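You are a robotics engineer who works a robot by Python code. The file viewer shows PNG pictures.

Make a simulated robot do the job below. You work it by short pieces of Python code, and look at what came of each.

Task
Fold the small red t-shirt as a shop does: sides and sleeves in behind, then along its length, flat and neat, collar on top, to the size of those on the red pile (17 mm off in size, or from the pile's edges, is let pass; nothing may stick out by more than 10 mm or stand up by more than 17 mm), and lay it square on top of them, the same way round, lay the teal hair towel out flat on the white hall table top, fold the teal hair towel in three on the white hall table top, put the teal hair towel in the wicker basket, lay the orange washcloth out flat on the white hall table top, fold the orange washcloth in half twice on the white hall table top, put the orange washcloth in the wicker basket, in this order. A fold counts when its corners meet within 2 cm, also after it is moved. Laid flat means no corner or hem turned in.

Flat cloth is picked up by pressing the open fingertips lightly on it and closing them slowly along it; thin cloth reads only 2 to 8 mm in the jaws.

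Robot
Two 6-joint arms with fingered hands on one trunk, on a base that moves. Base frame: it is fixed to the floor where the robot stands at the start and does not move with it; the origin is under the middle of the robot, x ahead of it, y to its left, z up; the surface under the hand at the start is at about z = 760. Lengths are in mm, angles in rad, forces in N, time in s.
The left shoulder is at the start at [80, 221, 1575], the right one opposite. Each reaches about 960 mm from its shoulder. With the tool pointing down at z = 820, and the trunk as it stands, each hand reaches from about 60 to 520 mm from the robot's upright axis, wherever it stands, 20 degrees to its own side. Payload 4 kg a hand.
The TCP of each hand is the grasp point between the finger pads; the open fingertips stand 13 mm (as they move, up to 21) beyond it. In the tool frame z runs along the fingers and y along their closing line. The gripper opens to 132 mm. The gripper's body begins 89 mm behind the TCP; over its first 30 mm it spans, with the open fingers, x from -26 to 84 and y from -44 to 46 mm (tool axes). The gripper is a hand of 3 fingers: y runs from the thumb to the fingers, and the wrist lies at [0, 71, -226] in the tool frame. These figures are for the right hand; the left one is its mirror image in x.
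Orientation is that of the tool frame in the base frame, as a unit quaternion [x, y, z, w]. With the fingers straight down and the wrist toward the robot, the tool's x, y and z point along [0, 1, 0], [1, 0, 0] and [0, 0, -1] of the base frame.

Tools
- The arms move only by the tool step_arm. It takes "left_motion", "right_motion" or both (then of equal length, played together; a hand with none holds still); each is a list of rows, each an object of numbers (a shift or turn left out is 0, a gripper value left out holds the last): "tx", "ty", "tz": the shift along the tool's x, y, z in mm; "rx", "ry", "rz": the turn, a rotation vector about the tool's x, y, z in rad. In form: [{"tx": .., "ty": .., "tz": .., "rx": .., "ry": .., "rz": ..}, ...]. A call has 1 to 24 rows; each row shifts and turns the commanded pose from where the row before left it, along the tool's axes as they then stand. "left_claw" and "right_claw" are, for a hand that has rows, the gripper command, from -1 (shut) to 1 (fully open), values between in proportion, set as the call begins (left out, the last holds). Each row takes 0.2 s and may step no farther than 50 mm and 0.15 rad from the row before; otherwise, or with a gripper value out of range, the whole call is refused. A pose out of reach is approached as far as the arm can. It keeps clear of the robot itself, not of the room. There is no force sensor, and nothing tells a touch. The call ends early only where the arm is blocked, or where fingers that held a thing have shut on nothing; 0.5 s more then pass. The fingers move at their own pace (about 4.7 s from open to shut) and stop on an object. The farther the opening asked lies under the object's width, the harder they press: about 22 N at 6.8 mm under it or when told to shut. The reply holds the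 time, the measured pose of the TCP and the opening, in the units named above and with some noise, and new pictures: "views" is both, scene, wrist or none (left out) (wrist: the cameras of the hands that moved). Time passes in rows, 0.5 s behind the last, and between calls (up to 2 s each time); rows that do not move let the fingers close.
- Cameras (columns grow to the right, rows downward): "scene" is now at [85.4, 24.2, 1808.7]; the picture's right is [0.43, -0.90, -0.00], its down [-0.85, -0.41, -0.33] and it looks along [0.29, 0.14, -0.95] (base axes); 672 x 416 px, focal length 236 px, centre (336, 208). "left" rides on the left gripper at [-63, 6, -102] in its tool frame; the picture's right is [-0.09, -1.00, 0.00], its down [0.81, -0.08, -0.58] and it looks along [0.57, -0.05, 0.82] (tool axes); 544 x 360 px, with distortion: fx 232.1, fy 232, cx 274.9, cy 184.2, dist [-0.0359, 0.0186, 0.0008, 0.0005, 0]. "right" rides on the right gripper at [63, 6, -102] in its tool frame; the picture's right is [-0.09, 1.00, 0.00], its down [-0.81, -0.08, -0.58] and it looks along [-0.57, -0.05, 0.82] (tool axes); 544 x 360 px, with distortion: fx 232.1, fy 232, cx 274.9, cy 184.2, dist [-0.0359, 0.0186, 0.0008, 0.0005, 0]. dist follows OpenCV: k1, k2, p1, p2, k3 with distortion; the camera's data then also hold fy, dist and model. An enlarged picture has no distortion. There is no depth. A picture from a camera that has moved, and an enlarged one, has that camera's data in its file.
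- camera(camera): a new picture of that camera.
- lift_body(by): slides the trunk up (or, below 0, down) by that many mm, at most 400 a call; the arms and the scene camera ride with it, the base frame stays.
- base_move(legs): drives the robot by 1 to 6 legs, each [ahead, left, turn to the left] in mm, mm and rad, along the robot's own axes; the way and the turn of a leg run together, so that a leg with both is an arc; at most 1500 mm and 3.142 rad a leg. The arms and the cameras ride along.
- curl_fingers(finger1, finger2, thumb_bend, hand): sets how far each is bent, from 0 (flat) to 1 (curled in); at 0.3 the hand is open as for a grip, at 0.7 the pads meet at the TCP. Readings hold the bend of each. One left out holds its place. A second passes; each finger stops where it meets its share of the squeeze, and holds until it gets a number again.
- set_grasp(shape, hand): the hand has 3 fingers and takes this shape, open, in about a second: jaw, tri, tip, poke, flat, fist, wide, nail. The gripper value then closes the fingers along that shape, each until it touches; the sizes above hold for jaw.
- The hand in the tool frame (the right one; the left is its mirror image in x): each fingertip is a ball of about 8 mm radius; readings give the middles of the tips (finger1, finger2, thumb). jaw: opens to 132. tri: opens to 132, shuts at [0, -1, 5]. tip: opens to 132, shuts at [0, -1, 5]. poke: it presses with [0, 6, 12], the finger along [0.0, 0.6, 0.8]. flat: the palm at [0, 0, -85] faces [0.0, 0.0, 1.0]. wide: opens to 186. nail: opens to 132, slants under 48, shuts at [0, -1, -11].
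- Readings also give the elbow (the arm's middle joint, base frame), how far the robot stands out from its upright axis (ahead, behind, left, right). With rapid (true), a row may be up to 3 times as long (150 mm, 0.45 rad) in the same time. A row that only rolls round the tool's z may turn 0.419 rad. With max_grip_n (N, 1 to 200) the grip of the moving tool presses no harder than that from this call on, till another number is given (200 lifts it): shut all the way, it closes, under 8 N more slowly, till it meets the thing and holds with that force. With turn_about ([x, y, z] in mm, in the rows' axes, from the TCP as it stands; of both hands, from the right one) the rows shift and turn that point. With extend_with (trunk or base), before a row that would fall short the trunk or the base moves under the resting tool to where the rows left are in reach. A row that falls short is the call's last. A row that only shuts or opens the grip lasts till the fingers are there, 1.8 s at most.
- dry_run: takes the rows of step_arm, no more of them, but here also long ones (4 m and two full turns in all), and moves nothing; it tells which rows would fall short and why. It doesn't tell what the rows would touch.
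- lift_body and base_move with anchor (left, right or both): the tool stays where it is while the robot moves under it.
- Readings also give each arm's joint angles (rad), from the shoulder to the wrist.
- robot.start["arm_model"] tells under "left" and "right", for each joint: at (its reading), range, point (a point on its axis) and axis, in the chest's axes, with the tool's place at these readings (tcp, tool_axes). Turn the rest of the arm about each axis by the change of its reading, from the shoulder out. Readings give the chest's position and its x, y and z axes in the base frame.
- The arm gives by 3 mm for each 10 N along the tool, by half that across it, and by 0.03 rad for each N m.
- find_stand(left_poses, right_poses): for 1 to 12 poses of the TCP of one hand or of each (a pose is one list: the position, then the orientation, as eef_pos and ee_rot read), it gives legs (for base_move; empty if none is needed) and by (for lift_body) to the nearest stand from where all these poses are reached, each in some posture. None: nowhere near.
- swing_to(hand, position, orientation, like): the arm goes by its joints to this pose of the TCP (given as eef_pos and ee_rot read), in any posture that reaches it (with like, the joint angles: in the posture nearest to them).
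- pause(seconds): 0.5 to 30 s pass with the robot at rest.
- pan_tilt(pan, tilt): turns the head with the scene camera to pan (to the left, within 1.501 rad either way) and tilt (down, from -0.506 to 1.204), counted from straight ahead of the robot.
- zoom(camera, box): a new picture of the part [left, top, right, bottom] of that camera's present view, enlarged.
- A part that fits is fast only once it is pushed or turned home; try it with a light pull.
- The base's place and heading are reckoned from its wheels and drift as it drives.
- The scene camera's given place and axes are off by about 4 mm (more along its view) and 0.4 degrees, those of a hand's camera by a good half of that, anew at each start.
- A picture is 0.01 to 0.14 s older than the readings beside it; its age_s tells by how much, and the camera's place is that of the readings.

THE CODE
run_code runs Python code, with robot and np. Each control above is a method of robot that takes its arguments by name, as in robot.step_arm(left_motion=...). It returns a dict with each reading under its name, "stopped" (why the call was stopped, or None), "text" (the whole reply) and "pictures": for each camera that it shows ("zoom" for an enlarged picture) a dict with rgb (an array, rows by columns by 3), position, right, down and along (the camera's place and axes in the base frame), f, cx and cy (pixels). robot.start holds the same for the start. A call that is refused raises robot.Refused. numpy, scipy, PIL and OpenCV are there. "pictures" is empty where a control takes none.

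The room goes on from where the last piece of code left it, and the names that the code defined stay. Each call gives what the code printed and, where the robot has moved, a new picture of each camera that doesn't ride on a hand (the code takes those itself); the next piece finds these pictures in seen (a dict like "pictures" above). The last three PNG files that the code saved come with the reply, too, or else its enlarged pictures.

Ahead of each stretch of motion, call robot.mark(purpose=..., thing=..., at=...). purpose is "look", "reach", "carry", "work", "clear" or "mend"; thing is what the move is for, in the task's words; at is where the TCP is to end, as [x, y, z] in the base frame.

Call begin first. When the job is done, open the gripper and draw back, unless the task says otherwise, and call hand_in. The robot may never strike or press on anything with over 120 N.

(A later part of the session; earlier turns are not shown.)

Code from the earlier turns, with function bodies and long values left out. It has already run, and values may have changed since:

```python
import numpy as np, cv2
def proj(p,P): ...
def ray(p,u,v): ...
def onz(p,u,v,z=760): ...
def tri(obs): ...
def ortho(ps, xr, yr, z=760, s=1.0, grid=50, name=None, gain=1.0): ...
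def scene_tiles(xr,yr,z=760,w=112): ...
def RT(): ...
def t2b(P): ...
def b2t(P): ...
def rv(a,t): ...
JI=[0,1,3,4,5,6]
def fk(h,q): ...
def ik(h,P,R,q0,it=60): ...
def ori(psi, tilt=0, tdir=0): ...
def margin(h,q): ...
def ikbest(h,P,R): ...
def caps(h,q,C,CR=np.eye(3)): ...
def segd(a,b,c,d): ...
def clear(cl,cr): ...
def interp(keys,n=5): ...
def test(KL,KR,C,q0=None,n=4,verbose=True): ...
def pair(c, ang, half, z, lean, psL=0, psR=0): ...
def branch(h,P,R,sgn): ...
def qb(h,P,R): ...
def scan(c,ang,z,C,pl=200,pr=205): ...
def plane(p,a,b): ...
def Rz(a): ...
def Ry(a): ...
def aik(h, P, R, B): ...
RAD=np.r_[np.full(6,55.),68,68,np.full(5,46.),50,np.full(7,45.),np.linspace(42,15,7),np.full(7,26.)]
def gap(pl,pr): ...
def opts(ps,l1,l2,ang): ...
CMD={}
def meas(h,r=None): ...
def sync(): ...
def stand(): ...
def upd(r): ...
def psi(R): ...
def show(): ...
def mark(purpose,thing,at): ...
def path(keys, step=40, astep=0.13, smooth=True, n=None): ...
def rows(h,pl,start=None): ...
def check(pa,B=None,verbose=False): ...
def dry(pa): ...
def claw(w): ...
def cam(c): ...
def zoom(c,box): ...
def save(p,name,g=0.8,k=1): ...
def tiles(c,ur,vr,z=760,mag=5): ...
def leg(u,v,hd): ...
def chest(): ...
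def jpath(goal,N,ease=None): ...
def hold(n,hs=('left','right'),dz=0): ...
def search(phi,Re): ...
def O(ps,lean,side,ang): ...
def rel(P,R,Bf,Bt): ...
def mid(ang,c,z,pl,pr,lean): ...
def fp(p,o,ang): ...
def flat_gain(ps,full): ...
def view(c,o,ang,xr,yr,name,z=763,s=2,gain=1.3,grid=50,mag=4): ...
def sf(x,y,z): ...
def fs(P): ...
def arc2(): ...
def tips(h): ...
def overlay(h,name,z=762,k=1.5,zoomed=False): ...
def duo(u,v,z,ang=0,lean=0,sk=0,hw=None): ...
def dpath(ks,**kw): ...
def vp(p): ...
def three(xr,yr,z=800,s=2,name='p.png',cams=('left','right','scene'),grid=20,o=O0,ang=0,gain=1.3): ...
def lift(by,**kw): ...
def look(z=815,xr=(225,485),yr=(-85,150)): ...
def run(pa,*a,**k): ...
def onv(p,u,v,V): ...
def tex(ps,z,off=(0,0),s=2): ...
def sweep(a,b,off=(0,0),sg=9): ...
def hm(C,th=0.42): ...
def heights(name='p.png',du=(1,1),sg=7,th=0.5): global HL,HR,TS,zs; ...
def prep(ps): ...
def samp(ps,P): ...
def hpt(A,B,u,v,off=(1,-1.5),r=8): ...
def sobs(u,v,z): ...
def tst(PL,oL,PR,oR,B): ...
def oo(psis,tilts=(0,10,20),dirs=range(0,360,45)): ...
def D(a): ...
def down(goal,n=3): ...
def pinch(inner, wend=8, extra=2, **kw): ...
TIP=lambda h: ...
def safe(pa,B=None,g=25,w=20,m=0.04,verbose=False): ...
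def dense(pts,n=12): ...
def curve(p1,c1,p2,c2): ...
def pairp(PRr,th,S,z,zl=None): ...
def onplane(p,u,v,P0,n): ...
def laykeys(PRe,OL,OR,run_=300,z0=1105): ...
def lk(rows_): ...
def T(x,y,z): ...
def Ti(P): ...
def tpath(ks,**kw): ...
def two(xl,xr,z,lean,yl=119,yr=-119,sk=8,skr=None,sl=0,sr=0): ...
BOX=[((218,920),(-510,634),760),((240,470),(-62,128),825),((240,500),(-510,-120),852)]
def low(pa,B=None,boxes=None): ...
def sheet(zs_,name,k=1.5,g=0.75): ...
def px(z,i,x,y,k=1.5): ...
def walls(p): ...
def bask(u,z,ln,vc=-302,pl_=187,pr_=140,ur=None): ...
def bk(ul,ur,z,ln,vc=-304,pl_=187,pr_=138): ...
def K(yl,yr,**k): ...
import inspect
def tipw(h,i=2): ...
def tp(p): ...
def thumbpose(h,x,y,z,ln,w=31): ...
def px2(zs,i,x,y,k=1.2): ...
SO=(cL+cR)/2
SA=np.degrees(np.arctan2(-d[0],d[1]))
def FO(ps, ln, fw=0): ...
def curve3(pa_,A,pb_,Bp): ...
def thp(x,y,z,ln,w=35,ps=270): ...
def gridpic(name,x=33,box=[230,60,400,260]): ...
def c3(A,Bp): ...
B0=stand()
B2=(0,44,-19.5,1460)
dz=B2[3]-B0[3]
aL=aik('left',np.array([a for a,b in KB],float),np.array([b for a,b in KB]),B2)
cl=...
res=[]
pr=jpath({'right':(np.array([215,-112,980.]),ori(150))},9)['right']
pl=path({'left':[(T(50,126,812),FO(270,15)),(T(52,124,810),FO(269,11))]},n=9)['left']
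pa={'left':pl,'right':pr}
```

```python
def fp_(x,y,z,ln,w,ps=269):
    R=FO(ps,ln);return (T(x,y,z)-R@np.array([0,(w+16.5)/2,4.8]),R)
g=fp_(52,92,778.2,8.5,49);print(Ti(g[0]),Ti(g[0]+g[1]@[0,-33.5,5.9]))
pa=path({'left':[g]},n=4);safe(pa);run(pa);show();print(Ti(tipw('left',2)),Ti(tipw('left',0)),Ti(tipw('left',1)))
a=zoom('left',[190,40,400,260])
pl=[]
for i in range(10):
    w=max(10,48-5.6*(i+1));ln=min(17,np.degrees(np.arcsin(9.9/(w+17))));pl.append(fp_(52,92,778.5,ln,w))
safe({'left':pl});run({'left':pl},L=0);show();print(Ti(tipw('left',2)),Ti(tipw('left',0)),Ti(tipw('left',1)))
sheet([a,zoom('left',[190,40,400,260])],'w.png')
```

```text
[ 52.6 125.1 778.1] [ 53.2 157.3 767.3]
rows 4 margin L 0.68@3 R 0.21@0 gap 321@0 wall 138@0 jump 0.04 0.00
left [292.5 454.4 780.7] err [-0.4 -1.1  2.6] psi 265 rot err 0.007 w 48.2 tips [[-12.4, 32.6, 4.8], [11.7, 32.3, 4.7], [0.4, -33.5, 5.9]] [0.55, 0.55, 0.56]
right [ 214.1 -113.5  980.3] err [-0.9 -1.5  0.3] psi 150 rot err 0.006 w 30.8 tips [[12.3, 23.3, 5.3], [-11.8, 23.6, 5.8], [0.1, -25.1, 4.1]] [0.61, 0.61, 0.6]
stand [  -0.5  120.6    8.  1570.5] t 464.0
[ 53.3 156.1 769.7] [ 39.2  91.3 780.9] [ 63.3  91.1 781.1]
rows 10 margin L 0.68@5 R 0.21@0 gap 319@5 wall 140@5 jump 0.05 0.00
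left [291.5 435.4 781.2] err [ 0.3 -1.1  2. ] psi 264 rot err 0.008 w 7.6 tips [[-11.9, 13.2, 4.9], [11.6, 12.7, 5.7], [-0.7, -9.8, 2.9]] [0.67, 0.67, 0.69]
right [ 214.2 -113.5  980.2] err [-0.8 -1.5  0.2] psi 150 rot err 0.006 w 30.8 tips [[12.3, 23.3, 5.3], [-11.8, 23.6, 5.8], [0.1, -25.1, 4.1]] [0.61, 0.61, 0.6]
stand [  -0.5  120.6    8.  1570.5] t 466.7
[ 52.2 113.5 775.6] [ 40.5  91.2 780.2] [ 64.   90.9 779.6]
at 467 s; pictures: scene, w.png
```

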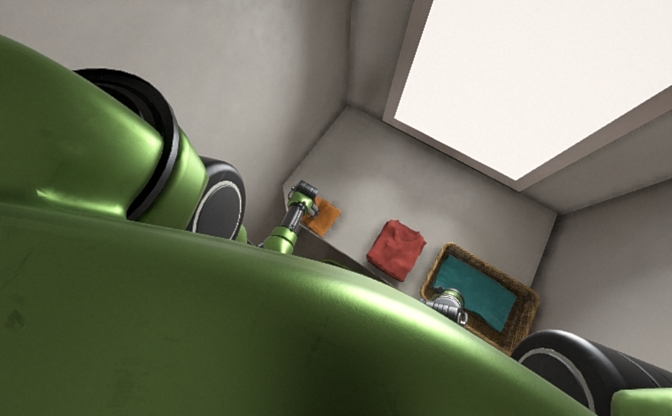

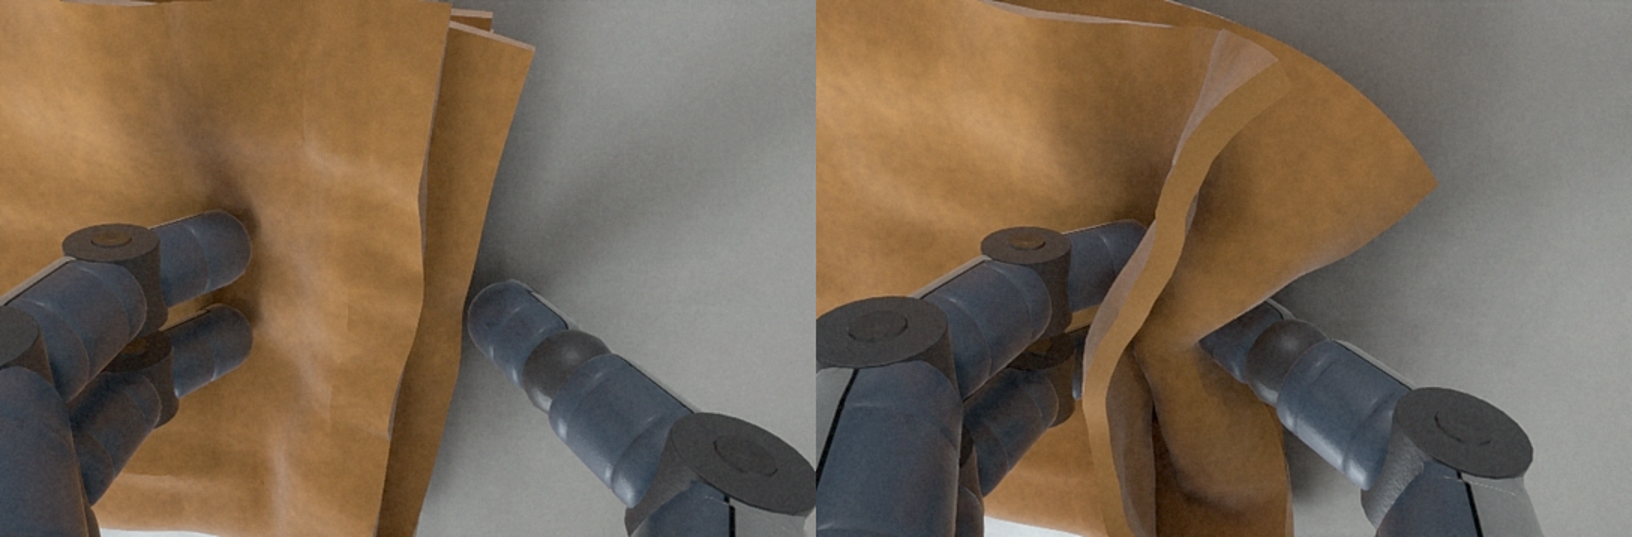

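```python
print(Ti(CMD['left'][0]))
mark('carry','orange washcloth',[415,-250,812])
pa=path({'left':[(T(52,102,795),FO(269,15)),(T(53,94,825),FO(269,10))]},step=12);safe(pa);run(pa);show()
c=proj(cam('scene'),T(50,90,790))
sheet([cam('left'),zoom('left',[170,0,450,290]),zoom('scene',[c[0]-30,c[1]-20,c[0]+30,c[1]+25]),zoom('right',[300,240,420,340])],'w.png',k=1.2)
```

```text
[ 52.2 106.1 779.2]
rows 4 margin L 0.77@0 R 0.21@0 gap 321@0 wall 148@0 jump 0.06 0.00
left [290.7 423.  825.2] err [-0.4 -1.4  0.2] psi 265 rot err 0.004 w 7.6 tips [[-12.2, 12.4, 3.5], [11.6, 12.1, 5.4], [-0.7, -9.8, 2.9]] [0.68, 0.67, 0.69]
right [ 214.3 -113.3  980.3] err [-0.7 -1.3  0.3] psi 150 rot err 0.006 w 30.8 tips [[12.3, 23.3, 5.3], [-11.8, 23.6, 5.8], [0.1, -25.1, 4.1]] [0.61, 0.61, 0.6]
stand [  -0.5  120.6    8.  1570.4] t 468.8
at 469 s; pictures: scene, w.png
```

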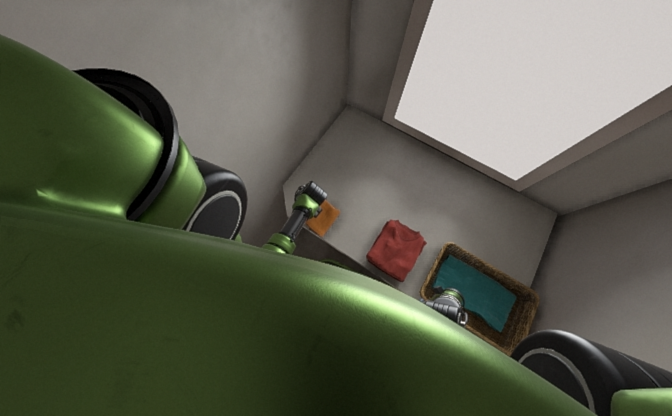

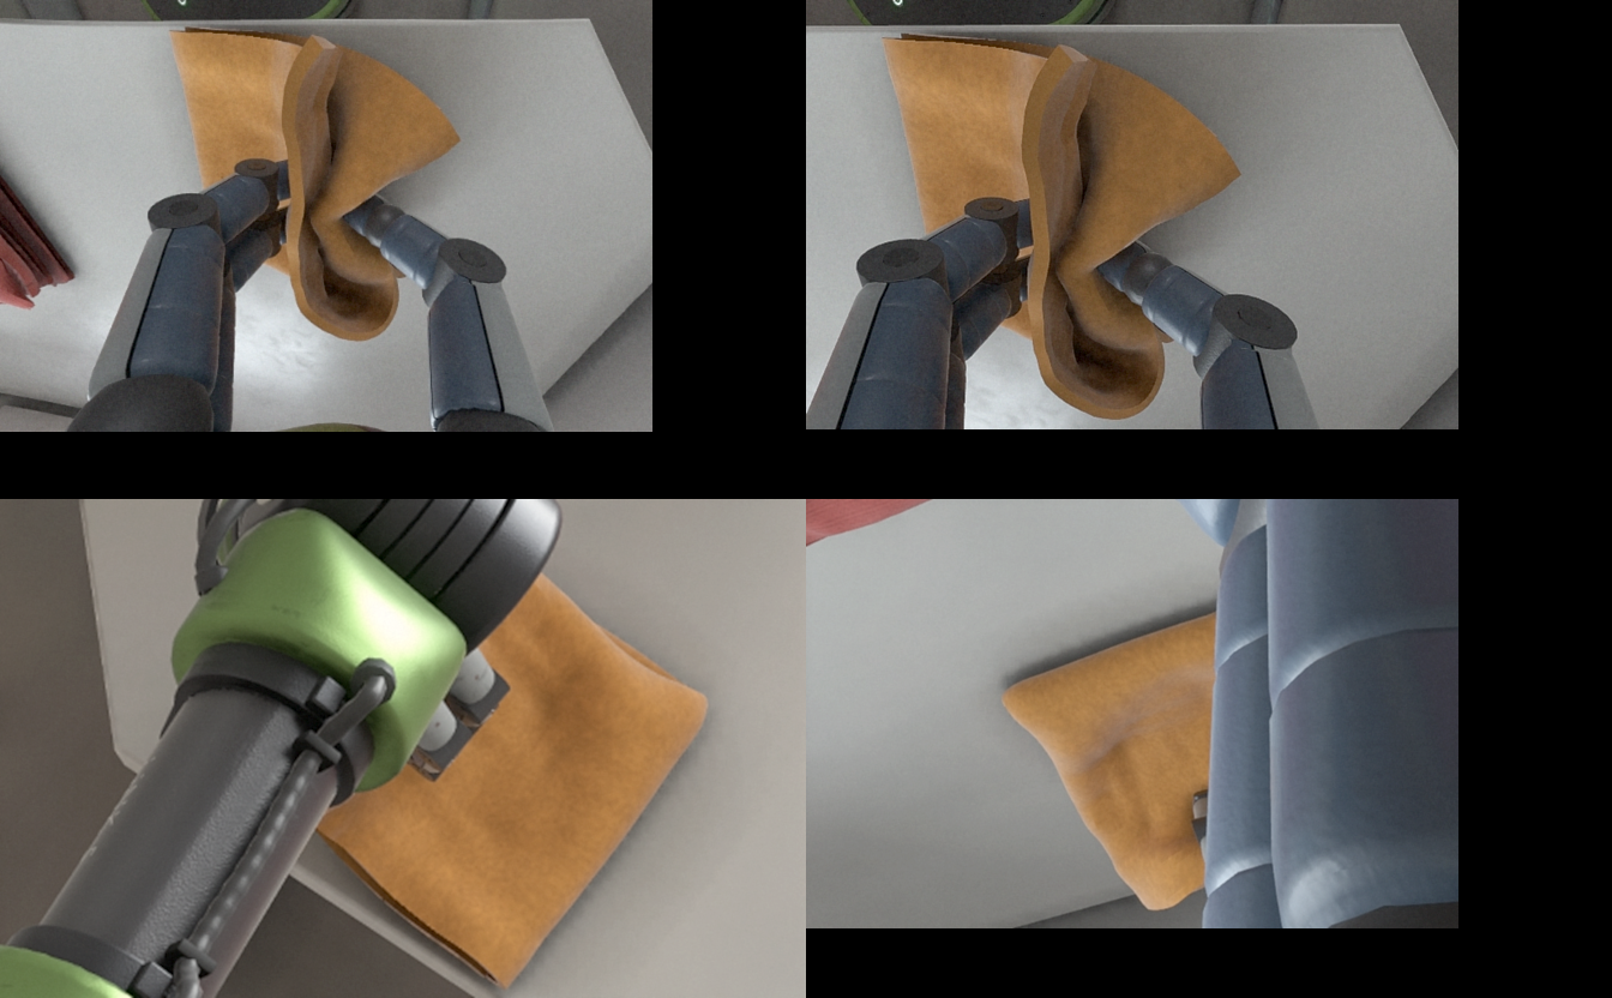

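```python
print(proj(cam('left'),T(-3,141,762))*1.2)
B0=stand()
Pe,Re=rel(np.array([322,-250,1025.]),ori(183),B2,B0);print(Pe,np.degrees(np.arctan2(Re[1,1],Re[0,1]))%360)
keys=[(T(58,66,872),FO(267,5)),(T(66,40,925),FO(262,3)),([350,330,985],ori(245,3,90)),([400,180,1020],ori(225)),(Pe,Re)]
pa=path({'left':keys},step=35);check(pa,verbose=True);low(pa)
t=robot.dry_run(left_motion=rows('left',pa['left']))['text'];print(t[:200])
```

```text
[458.7  60.2]
[ 420.9    8.6 1025. ] 210.52140913183152
rows 16 margin L 0.34@11 R 0.21@0 gap 99@15 wall 193@0 jump 0.11 0.00
0 [-0.08, -0.33, 1.66, -0.6, -1.27, -1.58] 0.74 [-0.11, -0.95, 2.29, -0.61, -0.9, -2.09] 0.21 332 193
1 [-0.19, -0.36, 1.76, -0.63, -1.37, -1.55] 0.63 [-0.11, -0.95, 2.29, -0.61, -0.9, -2.09] 0.21 329 215
2 [-0.26, -0.37, 1.86, -0.64, -1.46, -1.57] 0.55 [-0.11, -0.95, 2.29, -0.61, -0.9, -2.09] 0.21 317 230
3 [-0.32, -0.37, 1.93, -0.65, -1.51, -1.62] 0.50 [-0.11, -0.95, 2.29, -0.61, -0.9, -2.09] 0.21 305 225
4 [-0.36, -0.32, 1.98, -0.64, -1.54, -1.71] 0.46 [-0.11, -0.95, 2.29, -0.61, -0.9, -2.09] 0.21 298 225
5 [-0.4, -0.28, 1.99, -0.64, -1.56, -1.78] 0.44 [-0.11, -0.95, 2.29, -0.61, -0.9, -2.09] 0.21 290 227
6 [-0.47, -0.23, 1.98, -0.65, -1.59, -1.81] 0.42 [-0.11, -0.95, 2.29, -0.61, -0.9, -2.09] 0.21 274 228
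7 [-0.55, -0.18, 1.96, -0.66, -1.62, -1.83] 0.39 [-0.11, -0.95, 2.29, -0.61, -0.9, -2.09] 0.21 254 232
8 [-0.63, -0.13, 1.93, -0.67, -1.65, -1.83] 0.36 [-0.11, -0.95, 2.29, -0.61, -0.9, -2.09] 0.21 230 239
9 [-0.71, -0.07, 1.89, -0.68, -1.66, -1.84] 0.35 [-0.11, -0.95, 2.29, -0.61, -0.9, -2.09] 0.21 206 251
10 [-0.78, -0.01, 1.83, -0.69, -1.66, -1.85] 0.34 [-0.11, -0.95, 2.29, -0.61, -0.9, -2.09] 0.21 185 255
11 [-0.83, 0.04, 1.77, -0.69, -1.67, -1.84] 0.34 [-0.11, -0.95, 2.29, -0.61, -0.9, -2.09] 0.21 167 255
12 [-0.88, 0.1, 1.71, -0.69, -1.66, -1.84] 0.35 [-0.11, -0.95, 2.29, -0.61, -0.9, -2.09] 0.21 149 255
13 [-0.93, 0.16, 1.63, -0.69, -1.65, -1.83] 0.36 [-0.11, -0.95, 2.29, -0.61, -0.9, -2.09] 0.21 132 255
14 [-0.98, 0.22, 1.55, -0.69, -1.63, -1.82] 0.37 [-0.11, -0.95, 2.29, -0.61, -0.9, -2.09] 0.21 116 255
15 [-1.02, 0.29, 1.46, -0.69, -1.61, -1.81] 0.40 [-0.11, -0.95, 2.29, -0.61, -0.9, -2.09] 0.21 99 255
clear of table, pile, basket [139, 243, 249]
every row is in reach
left fingertips at the last pose, as now bent (base frame): [[397.0, 70.0, 1021.0], [413.0, 52.0, 1020.0], [423.0, 75.0, 1023.0]]
at 469 s; pictures: scene
```

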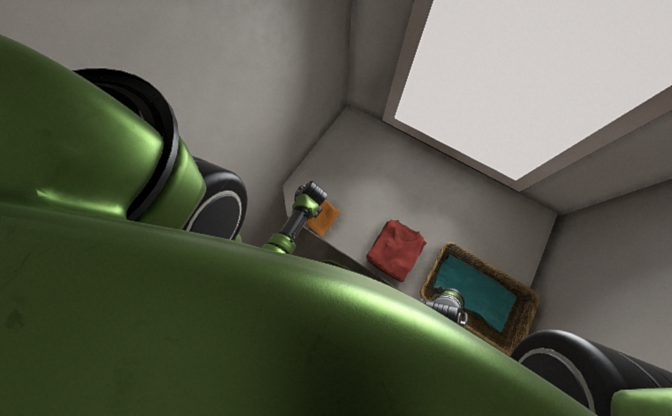

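```python
pa=path({'left':keys[:3]},step=28);safe(pa);run(pa);show()
P=CMD['left'][0];c=proj(cam('scene'),P-[0,0,60]);c2=proj(cam('right'),P-[0,0,60]);print(c2)
sheet([cam('left'),cam('right'),zoom('scene',[c[0]-35,c[1]-25,c[0]+35,c[1]+25]),zoom('left',[170,0,450,290])],'w.png',k=1.2)
```

```text
rows 8 margin L 0.44@7 R 0.21@0 gap 289@7 wall 187@0 jump 0.09 0.00
left [350.5 328.5 985.4] err [ 0.5 -1.5  0.4] psi 245 rot err 0.007 w 7.6 tips [[-12.1, 11.4, 3.7], [11.6, 12.1, 5.4], [-0.7, -9.8, 2.9]] [0.68, 0.68, 0.69]
right [ 214.5 -113.4  980.2] err [-0.5 -1.4  0.2] psi 150 rot err 0.006 w 30.8 tips [[12.3, 23.3, 5.3], [-11.8, 23.6, 5.8], [0.1, -25.1, 4.1]] [0.61, 0.61, 0.6]
stand [  -0.5  120.6    8.  1570.4] t 471.0
[355.5 361.1]
at 473 s; pictures: scene, w.png
```

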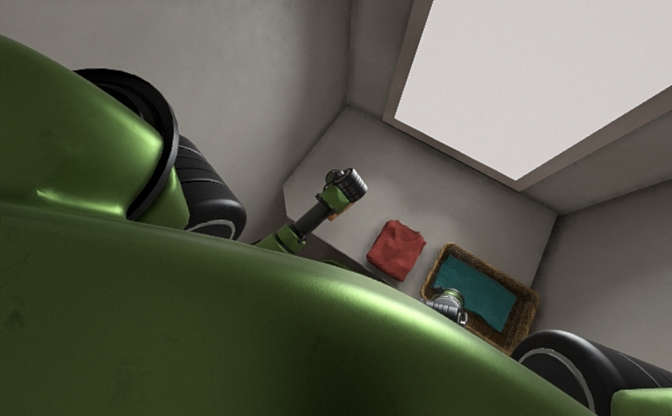

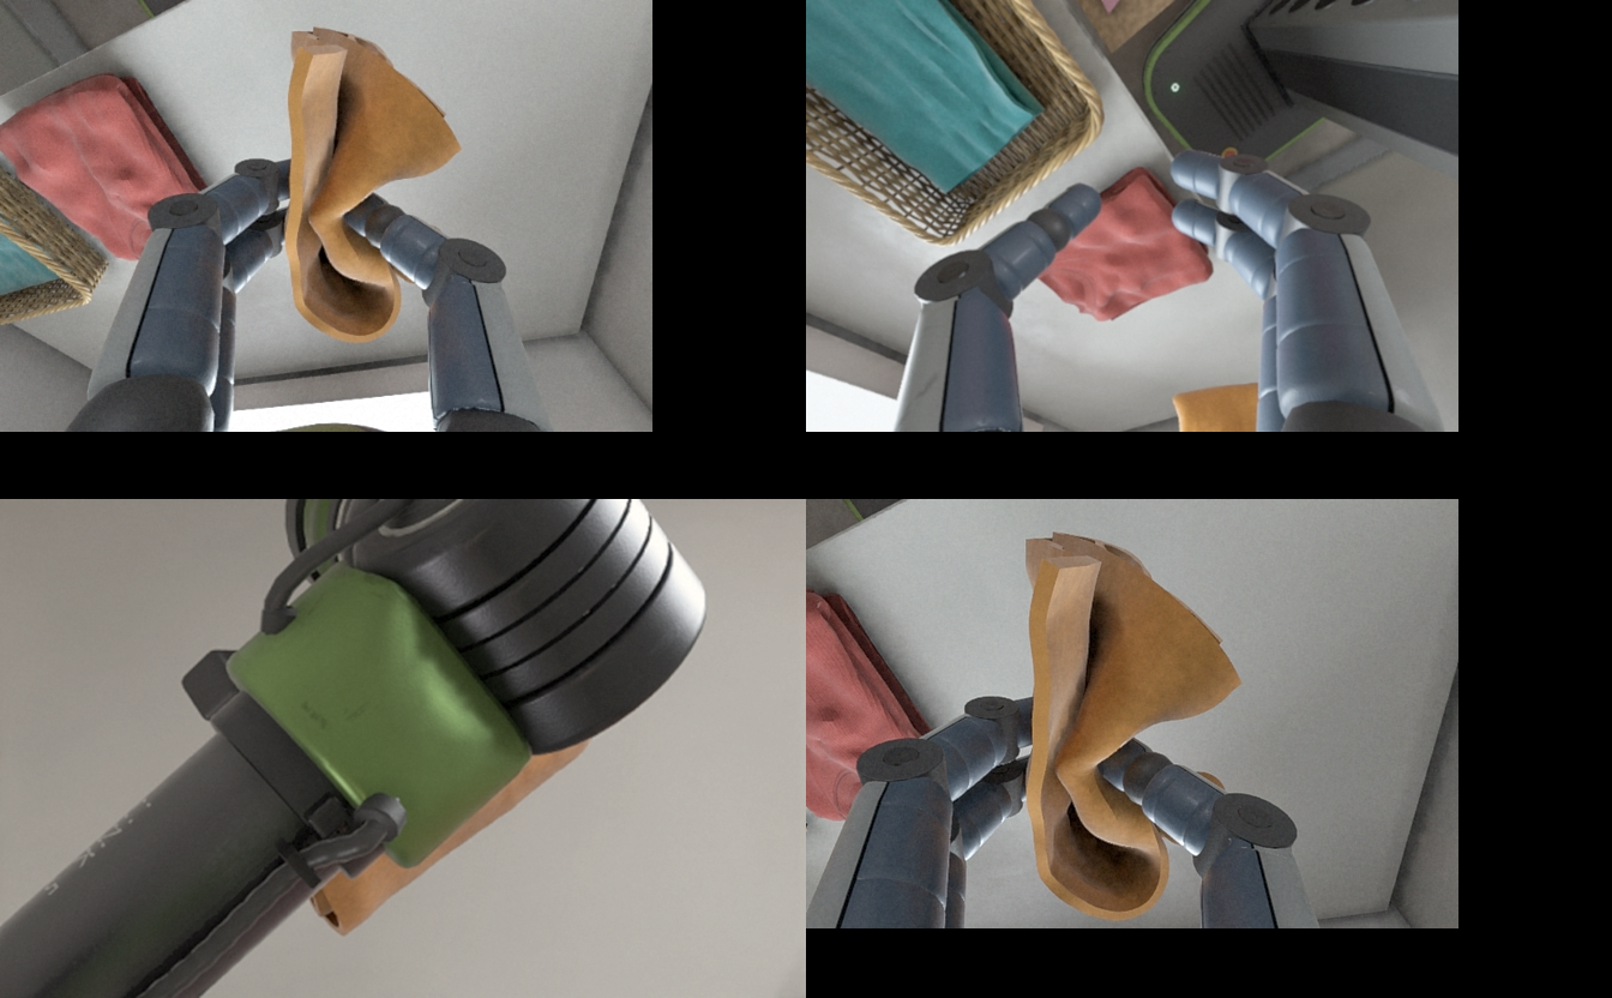

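```python
pa=path({'left':keys[3:]},step=35);safe(pa);run(pa)
upd(robot.base_move(legs=[leg(0,44,-19.5)]));sync();show()
P=CMD['left'][0];c=proj(cam('scene'),P-[0,0,100])
sheet([cam('left'),cam('right')],'w.png')
save(zoom('scene',[c[0]-70,c[1]-55,c[0]+70,c[1]+45]),'a.png',0.75,2)
view('scene',np.array([0,0.]),0,(200,540),(-540,-80),'v.png',z=782,s=2.5,grid=20)
```

```text
rows 10 margin L 0.34@5 R 0.21@0 gap 99@9 wall 227@0 jump 0.09 0.00
left [ 322.2 -252.2 1024.8] err [0. 0. 0.] psi 183 rot err 0.000 w 7.6 tips [[-12.1, 11.4, 3.7], [11.6, 12.1, 5.4], [0.0, -9.5, 3.4]] [0.68, 0.68, 0.69]
right [  83.3 -264.7  979.7] err [0. 0. 0.] psi 122 rot err 0.000 w 30.8 tips [[12.3, 23.3, 5.3], [-11.8, 23.6, 5.8], [0.1, -25.1, 4.1]] [0.61, 0.61, 0.6]
stand [   3.3   44.1  -19.4 1570.4] t 479.1
at 481 s; pictures: scene, w.png, a.png, v.png
```

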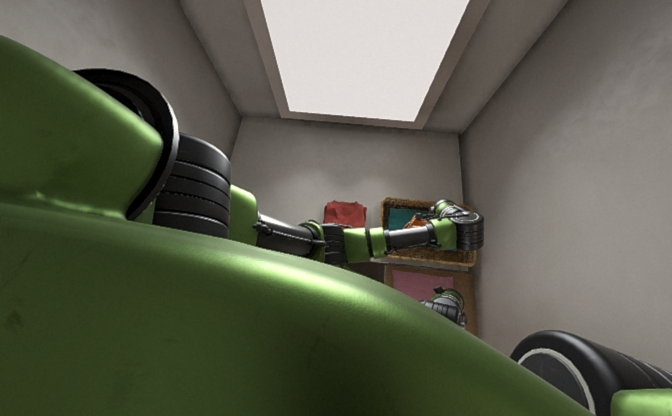

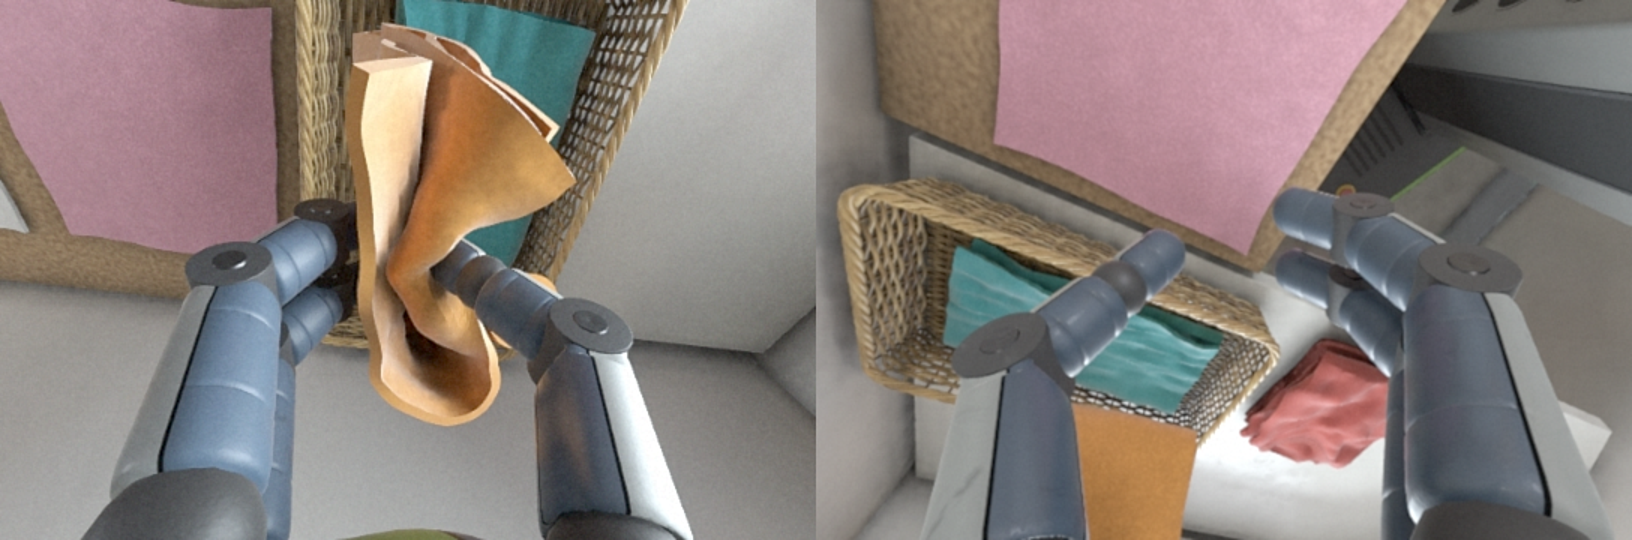

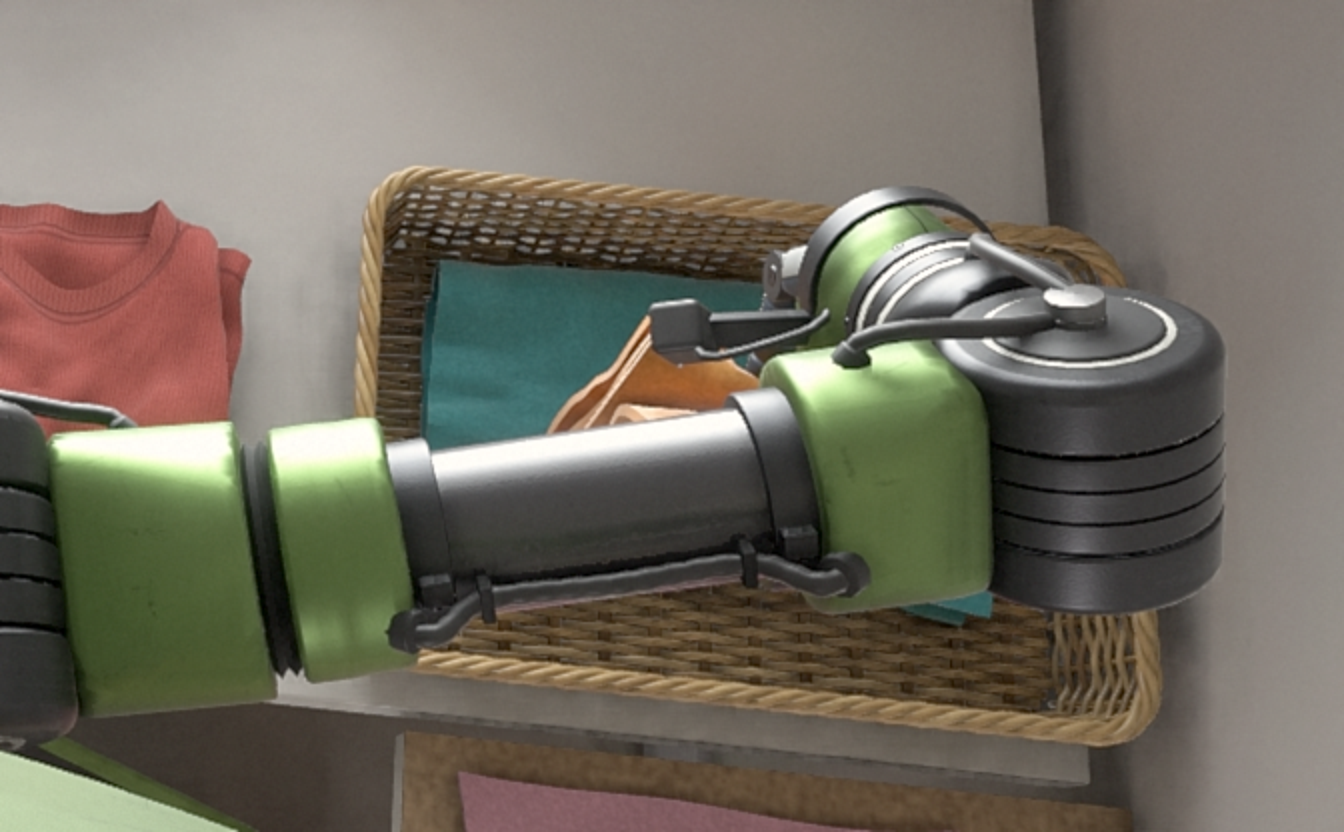

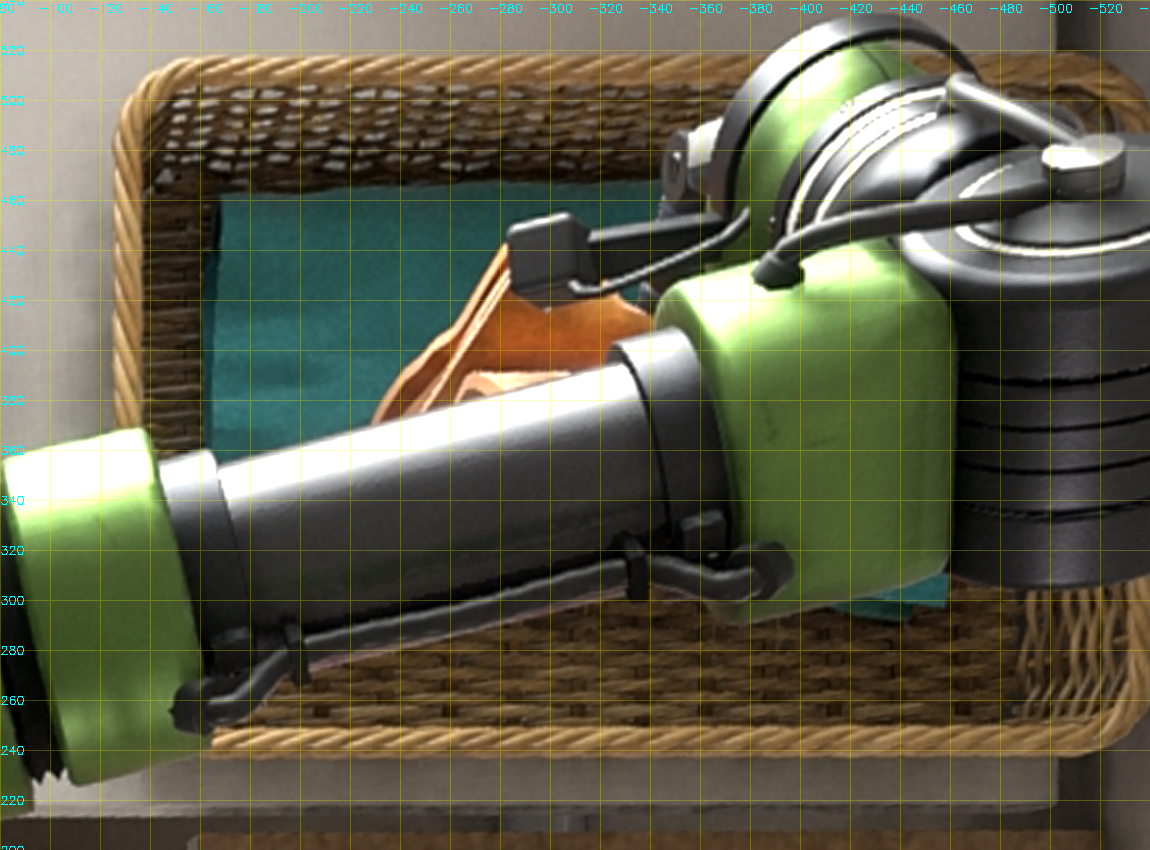

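```python
pL=cam('left');pR=cam('right');zs=zoom('scene',[c[0]-70,c[1]-55,c[0]+70,c[1]+45])
print('bench',tri([(pR,(1250-816)/1.5,253/1.5),(zs,460/2,775/2)]))
print('bottom left',tri([(pR,(1197-816)/1.5,430/1.5),(pL,354/1.5,34/1.5)]))
X=tri([(pR,(1197-816)/1.5,430/1.5),(pL,354/1.5,34/1.5)])[0]
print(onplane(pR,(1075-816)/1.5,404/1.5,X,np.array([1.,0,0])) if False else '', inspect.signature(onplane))
d=ray(pR,(1075-816)/1.5,404/1.5);o=np.array(pR['position']);print(o+d*(X[0]-o[0])/d[0])
```

```text
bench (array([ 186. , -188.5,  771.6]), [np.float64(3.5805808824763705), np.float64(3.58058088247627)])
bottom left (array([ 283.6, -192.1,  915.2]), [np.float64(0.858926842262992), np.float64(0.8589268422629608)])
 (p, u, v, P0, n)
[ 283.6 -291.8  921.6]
at 481 s; pictures: 3141_zoom.png
```

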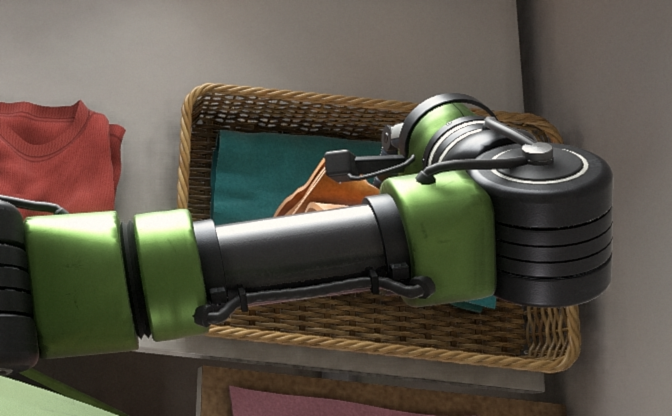

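```python
mark('carry','orange washcloth',[404,-258,810])
lift(-110)
keys2=[([328,-256,897],ori(182,0,0)),([354,-257,880],ori(181,3,0)),([378,-258,856],ori(180,5,0)),([394,-258,831],ori(180,6,0))]
pa=path({'left':keys2},step=14);safe(pa);low(pa);run(pa);show()
sheet([cam('left'),cam('right')],'w.png')
cam('scene');view('scene',np.array([0,0.]),0,(200,540),(-540,-80),'v.png',z=790,s=2.5,grid=20)
three((240,520),(-400,-130),z=790,s=3,cams=('left',),o=np.array([0,0.]),ang=0,name='p.png',gain=1.1)
```

```text
rows 9 margin L 0.39@8 R 0.20@0 gap 100@0 wall 202@0 jump 0.06 0.00
clear of table, pile, basket [116, 150, 24]
left [ 395.  -257.5  831.1] err [1.  0.5 0.1] psi 180 rot err 0.004 w 7.8 tips [[-12.4, 13.6, 4.3], [11.6, 12.1, 5.4], [0.0, -9.5, 3.4]] [0.68, 0.68, 0.69]
right [  83.8 -264.2  869.8] err [ 0.5  0.4 -0.1] psi 122 rot err 0.002 w 30.8 tips [[12.3, 23.3, 5.3], [-11.8, 23.6, 5.8], [0.1, -25.1, 4.1]] [0.61, 0.61, 0.6]
stand [   3.3   44.1  -19.4 1460.6] t 485.2
at 485 s; pictures: scene, w.png, v.png, p.png
```

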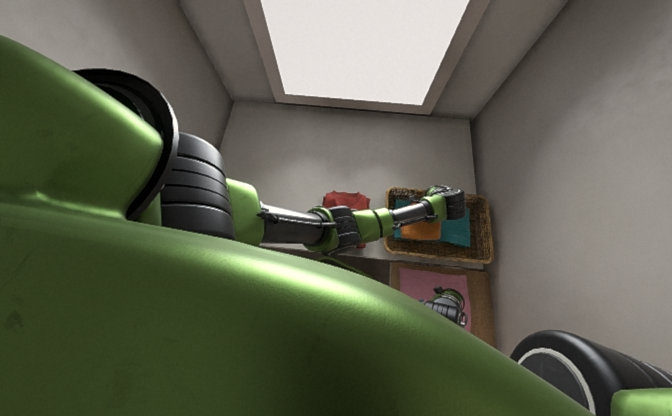

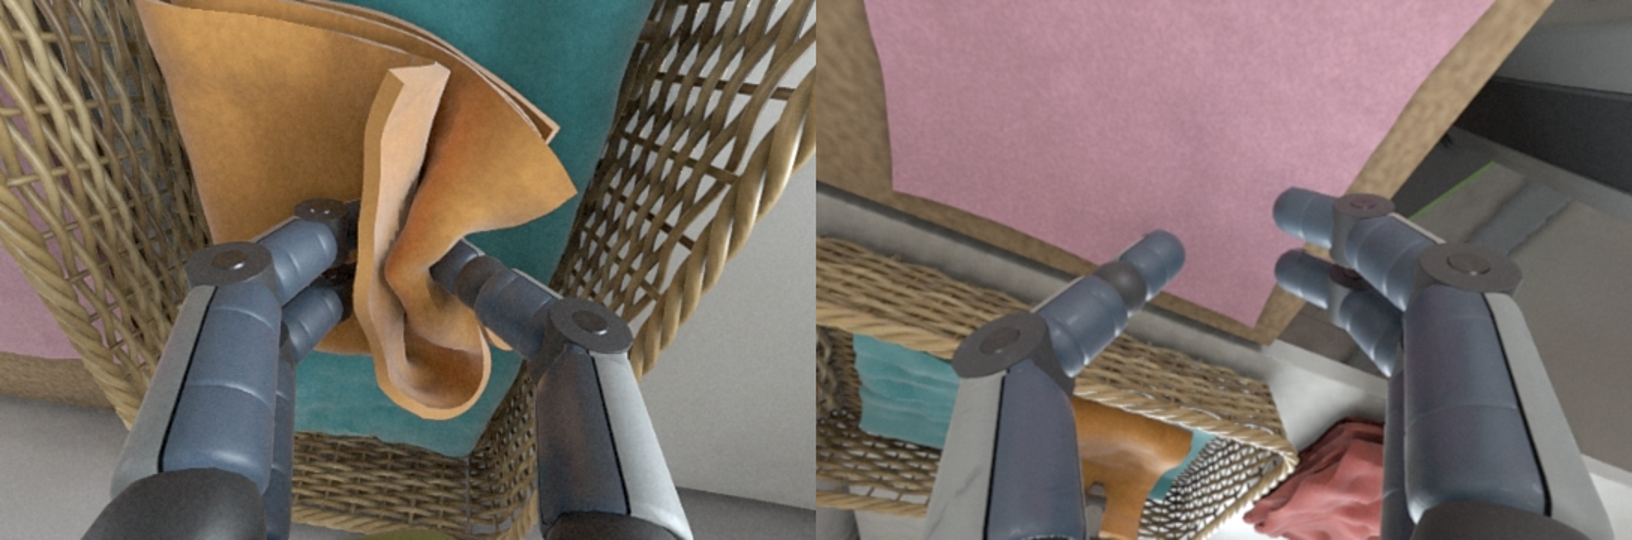

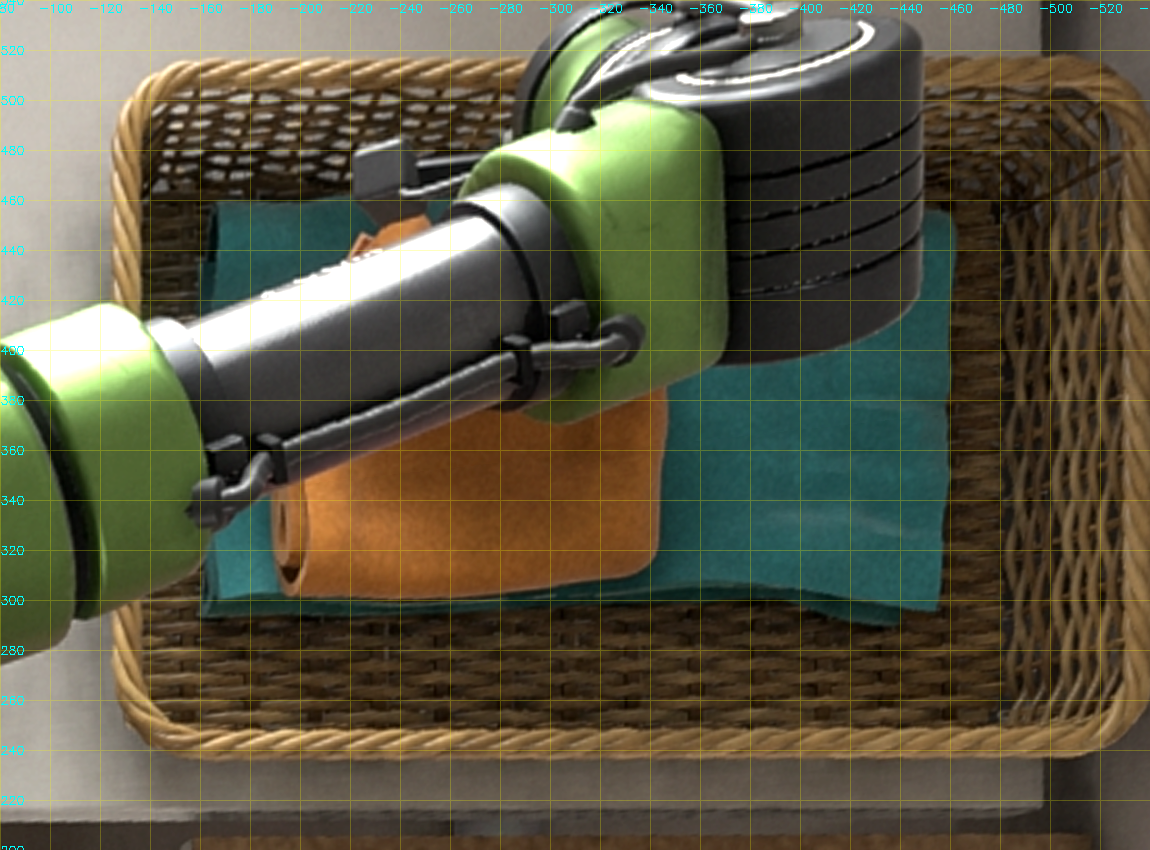

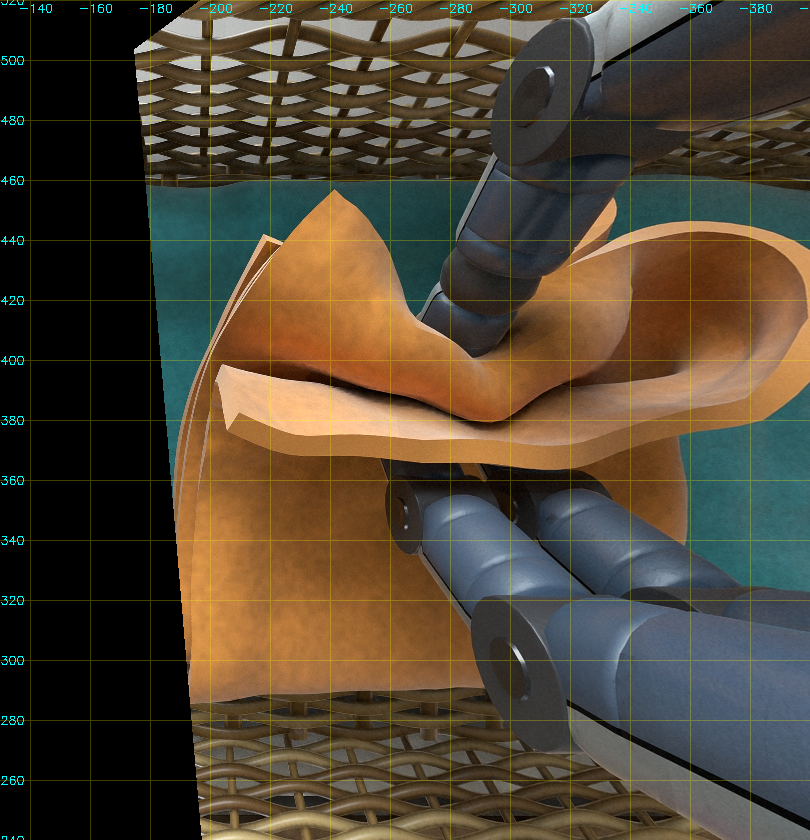

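```python
pa=path({'left':[([402,-258,820],ori(180,6,0)),([408,-258,810],ori(180,6,0))]},n=3);safe(pa);run(pa)
pa=path({'left':[([408,-258,813],ori(180,6,0)),([411,-258,822],ori(180,5,0)),([419,-258,838],ori(180,4,0)),([423,-258,850],ori(180,4,0))]},n=8);safe(pa)
mark('clear','orange washcloth',[423,-258,850])
run(pa,L=36);show()
sheet([cam('left'),zoom('left',[170,0,450,290])],'w.png')
cam('scene');view('scene',np.array([0,0.]),0,(200,540),(-540,-80),'v.png',z=795,s=2.5,grid=20)
three((260,500),(-400,-150),z=798,s=3.5,cams=('left',),o=np.array([0,0.]),ang=0,name='p.png',gain=1.1)
```

```text
rows 3 margin L 0.28@2 R 0.20@0 gap 167@0 wall 202@0 jump 0.04 0.00
rows 8 margin L 0.30@0 R 0.20@0 gap 172@1 wall 202@0 jump 0.02 0.00
left [ 423.1 -257.4  849.9] err [ 0.1  0.6 -0.1] psi 180 rot err 0.004 w 38.6 tips [[-11.9, 25.3, 5.2], [12.1, 26.6, 6.0], [-0.1, -26.7, 4.6]] [0.59, 0.59, 0.58]
right [  83.7 -264.2  869.8] err [ 0.4  0.5 -0.1] psi 122 rot err 0.002 w 30.8 tips [[12.3, 23.3, 5.3], [-11.8, 23.6, 5.8], [0.1, -25.1, 4.1]] [0.61, 0.61, 0.6]
stand [   3.3   44.1  -19.4 1460.6] t 488.5
at 489 s; pictures: scene, w.png, v.png, p.png
```

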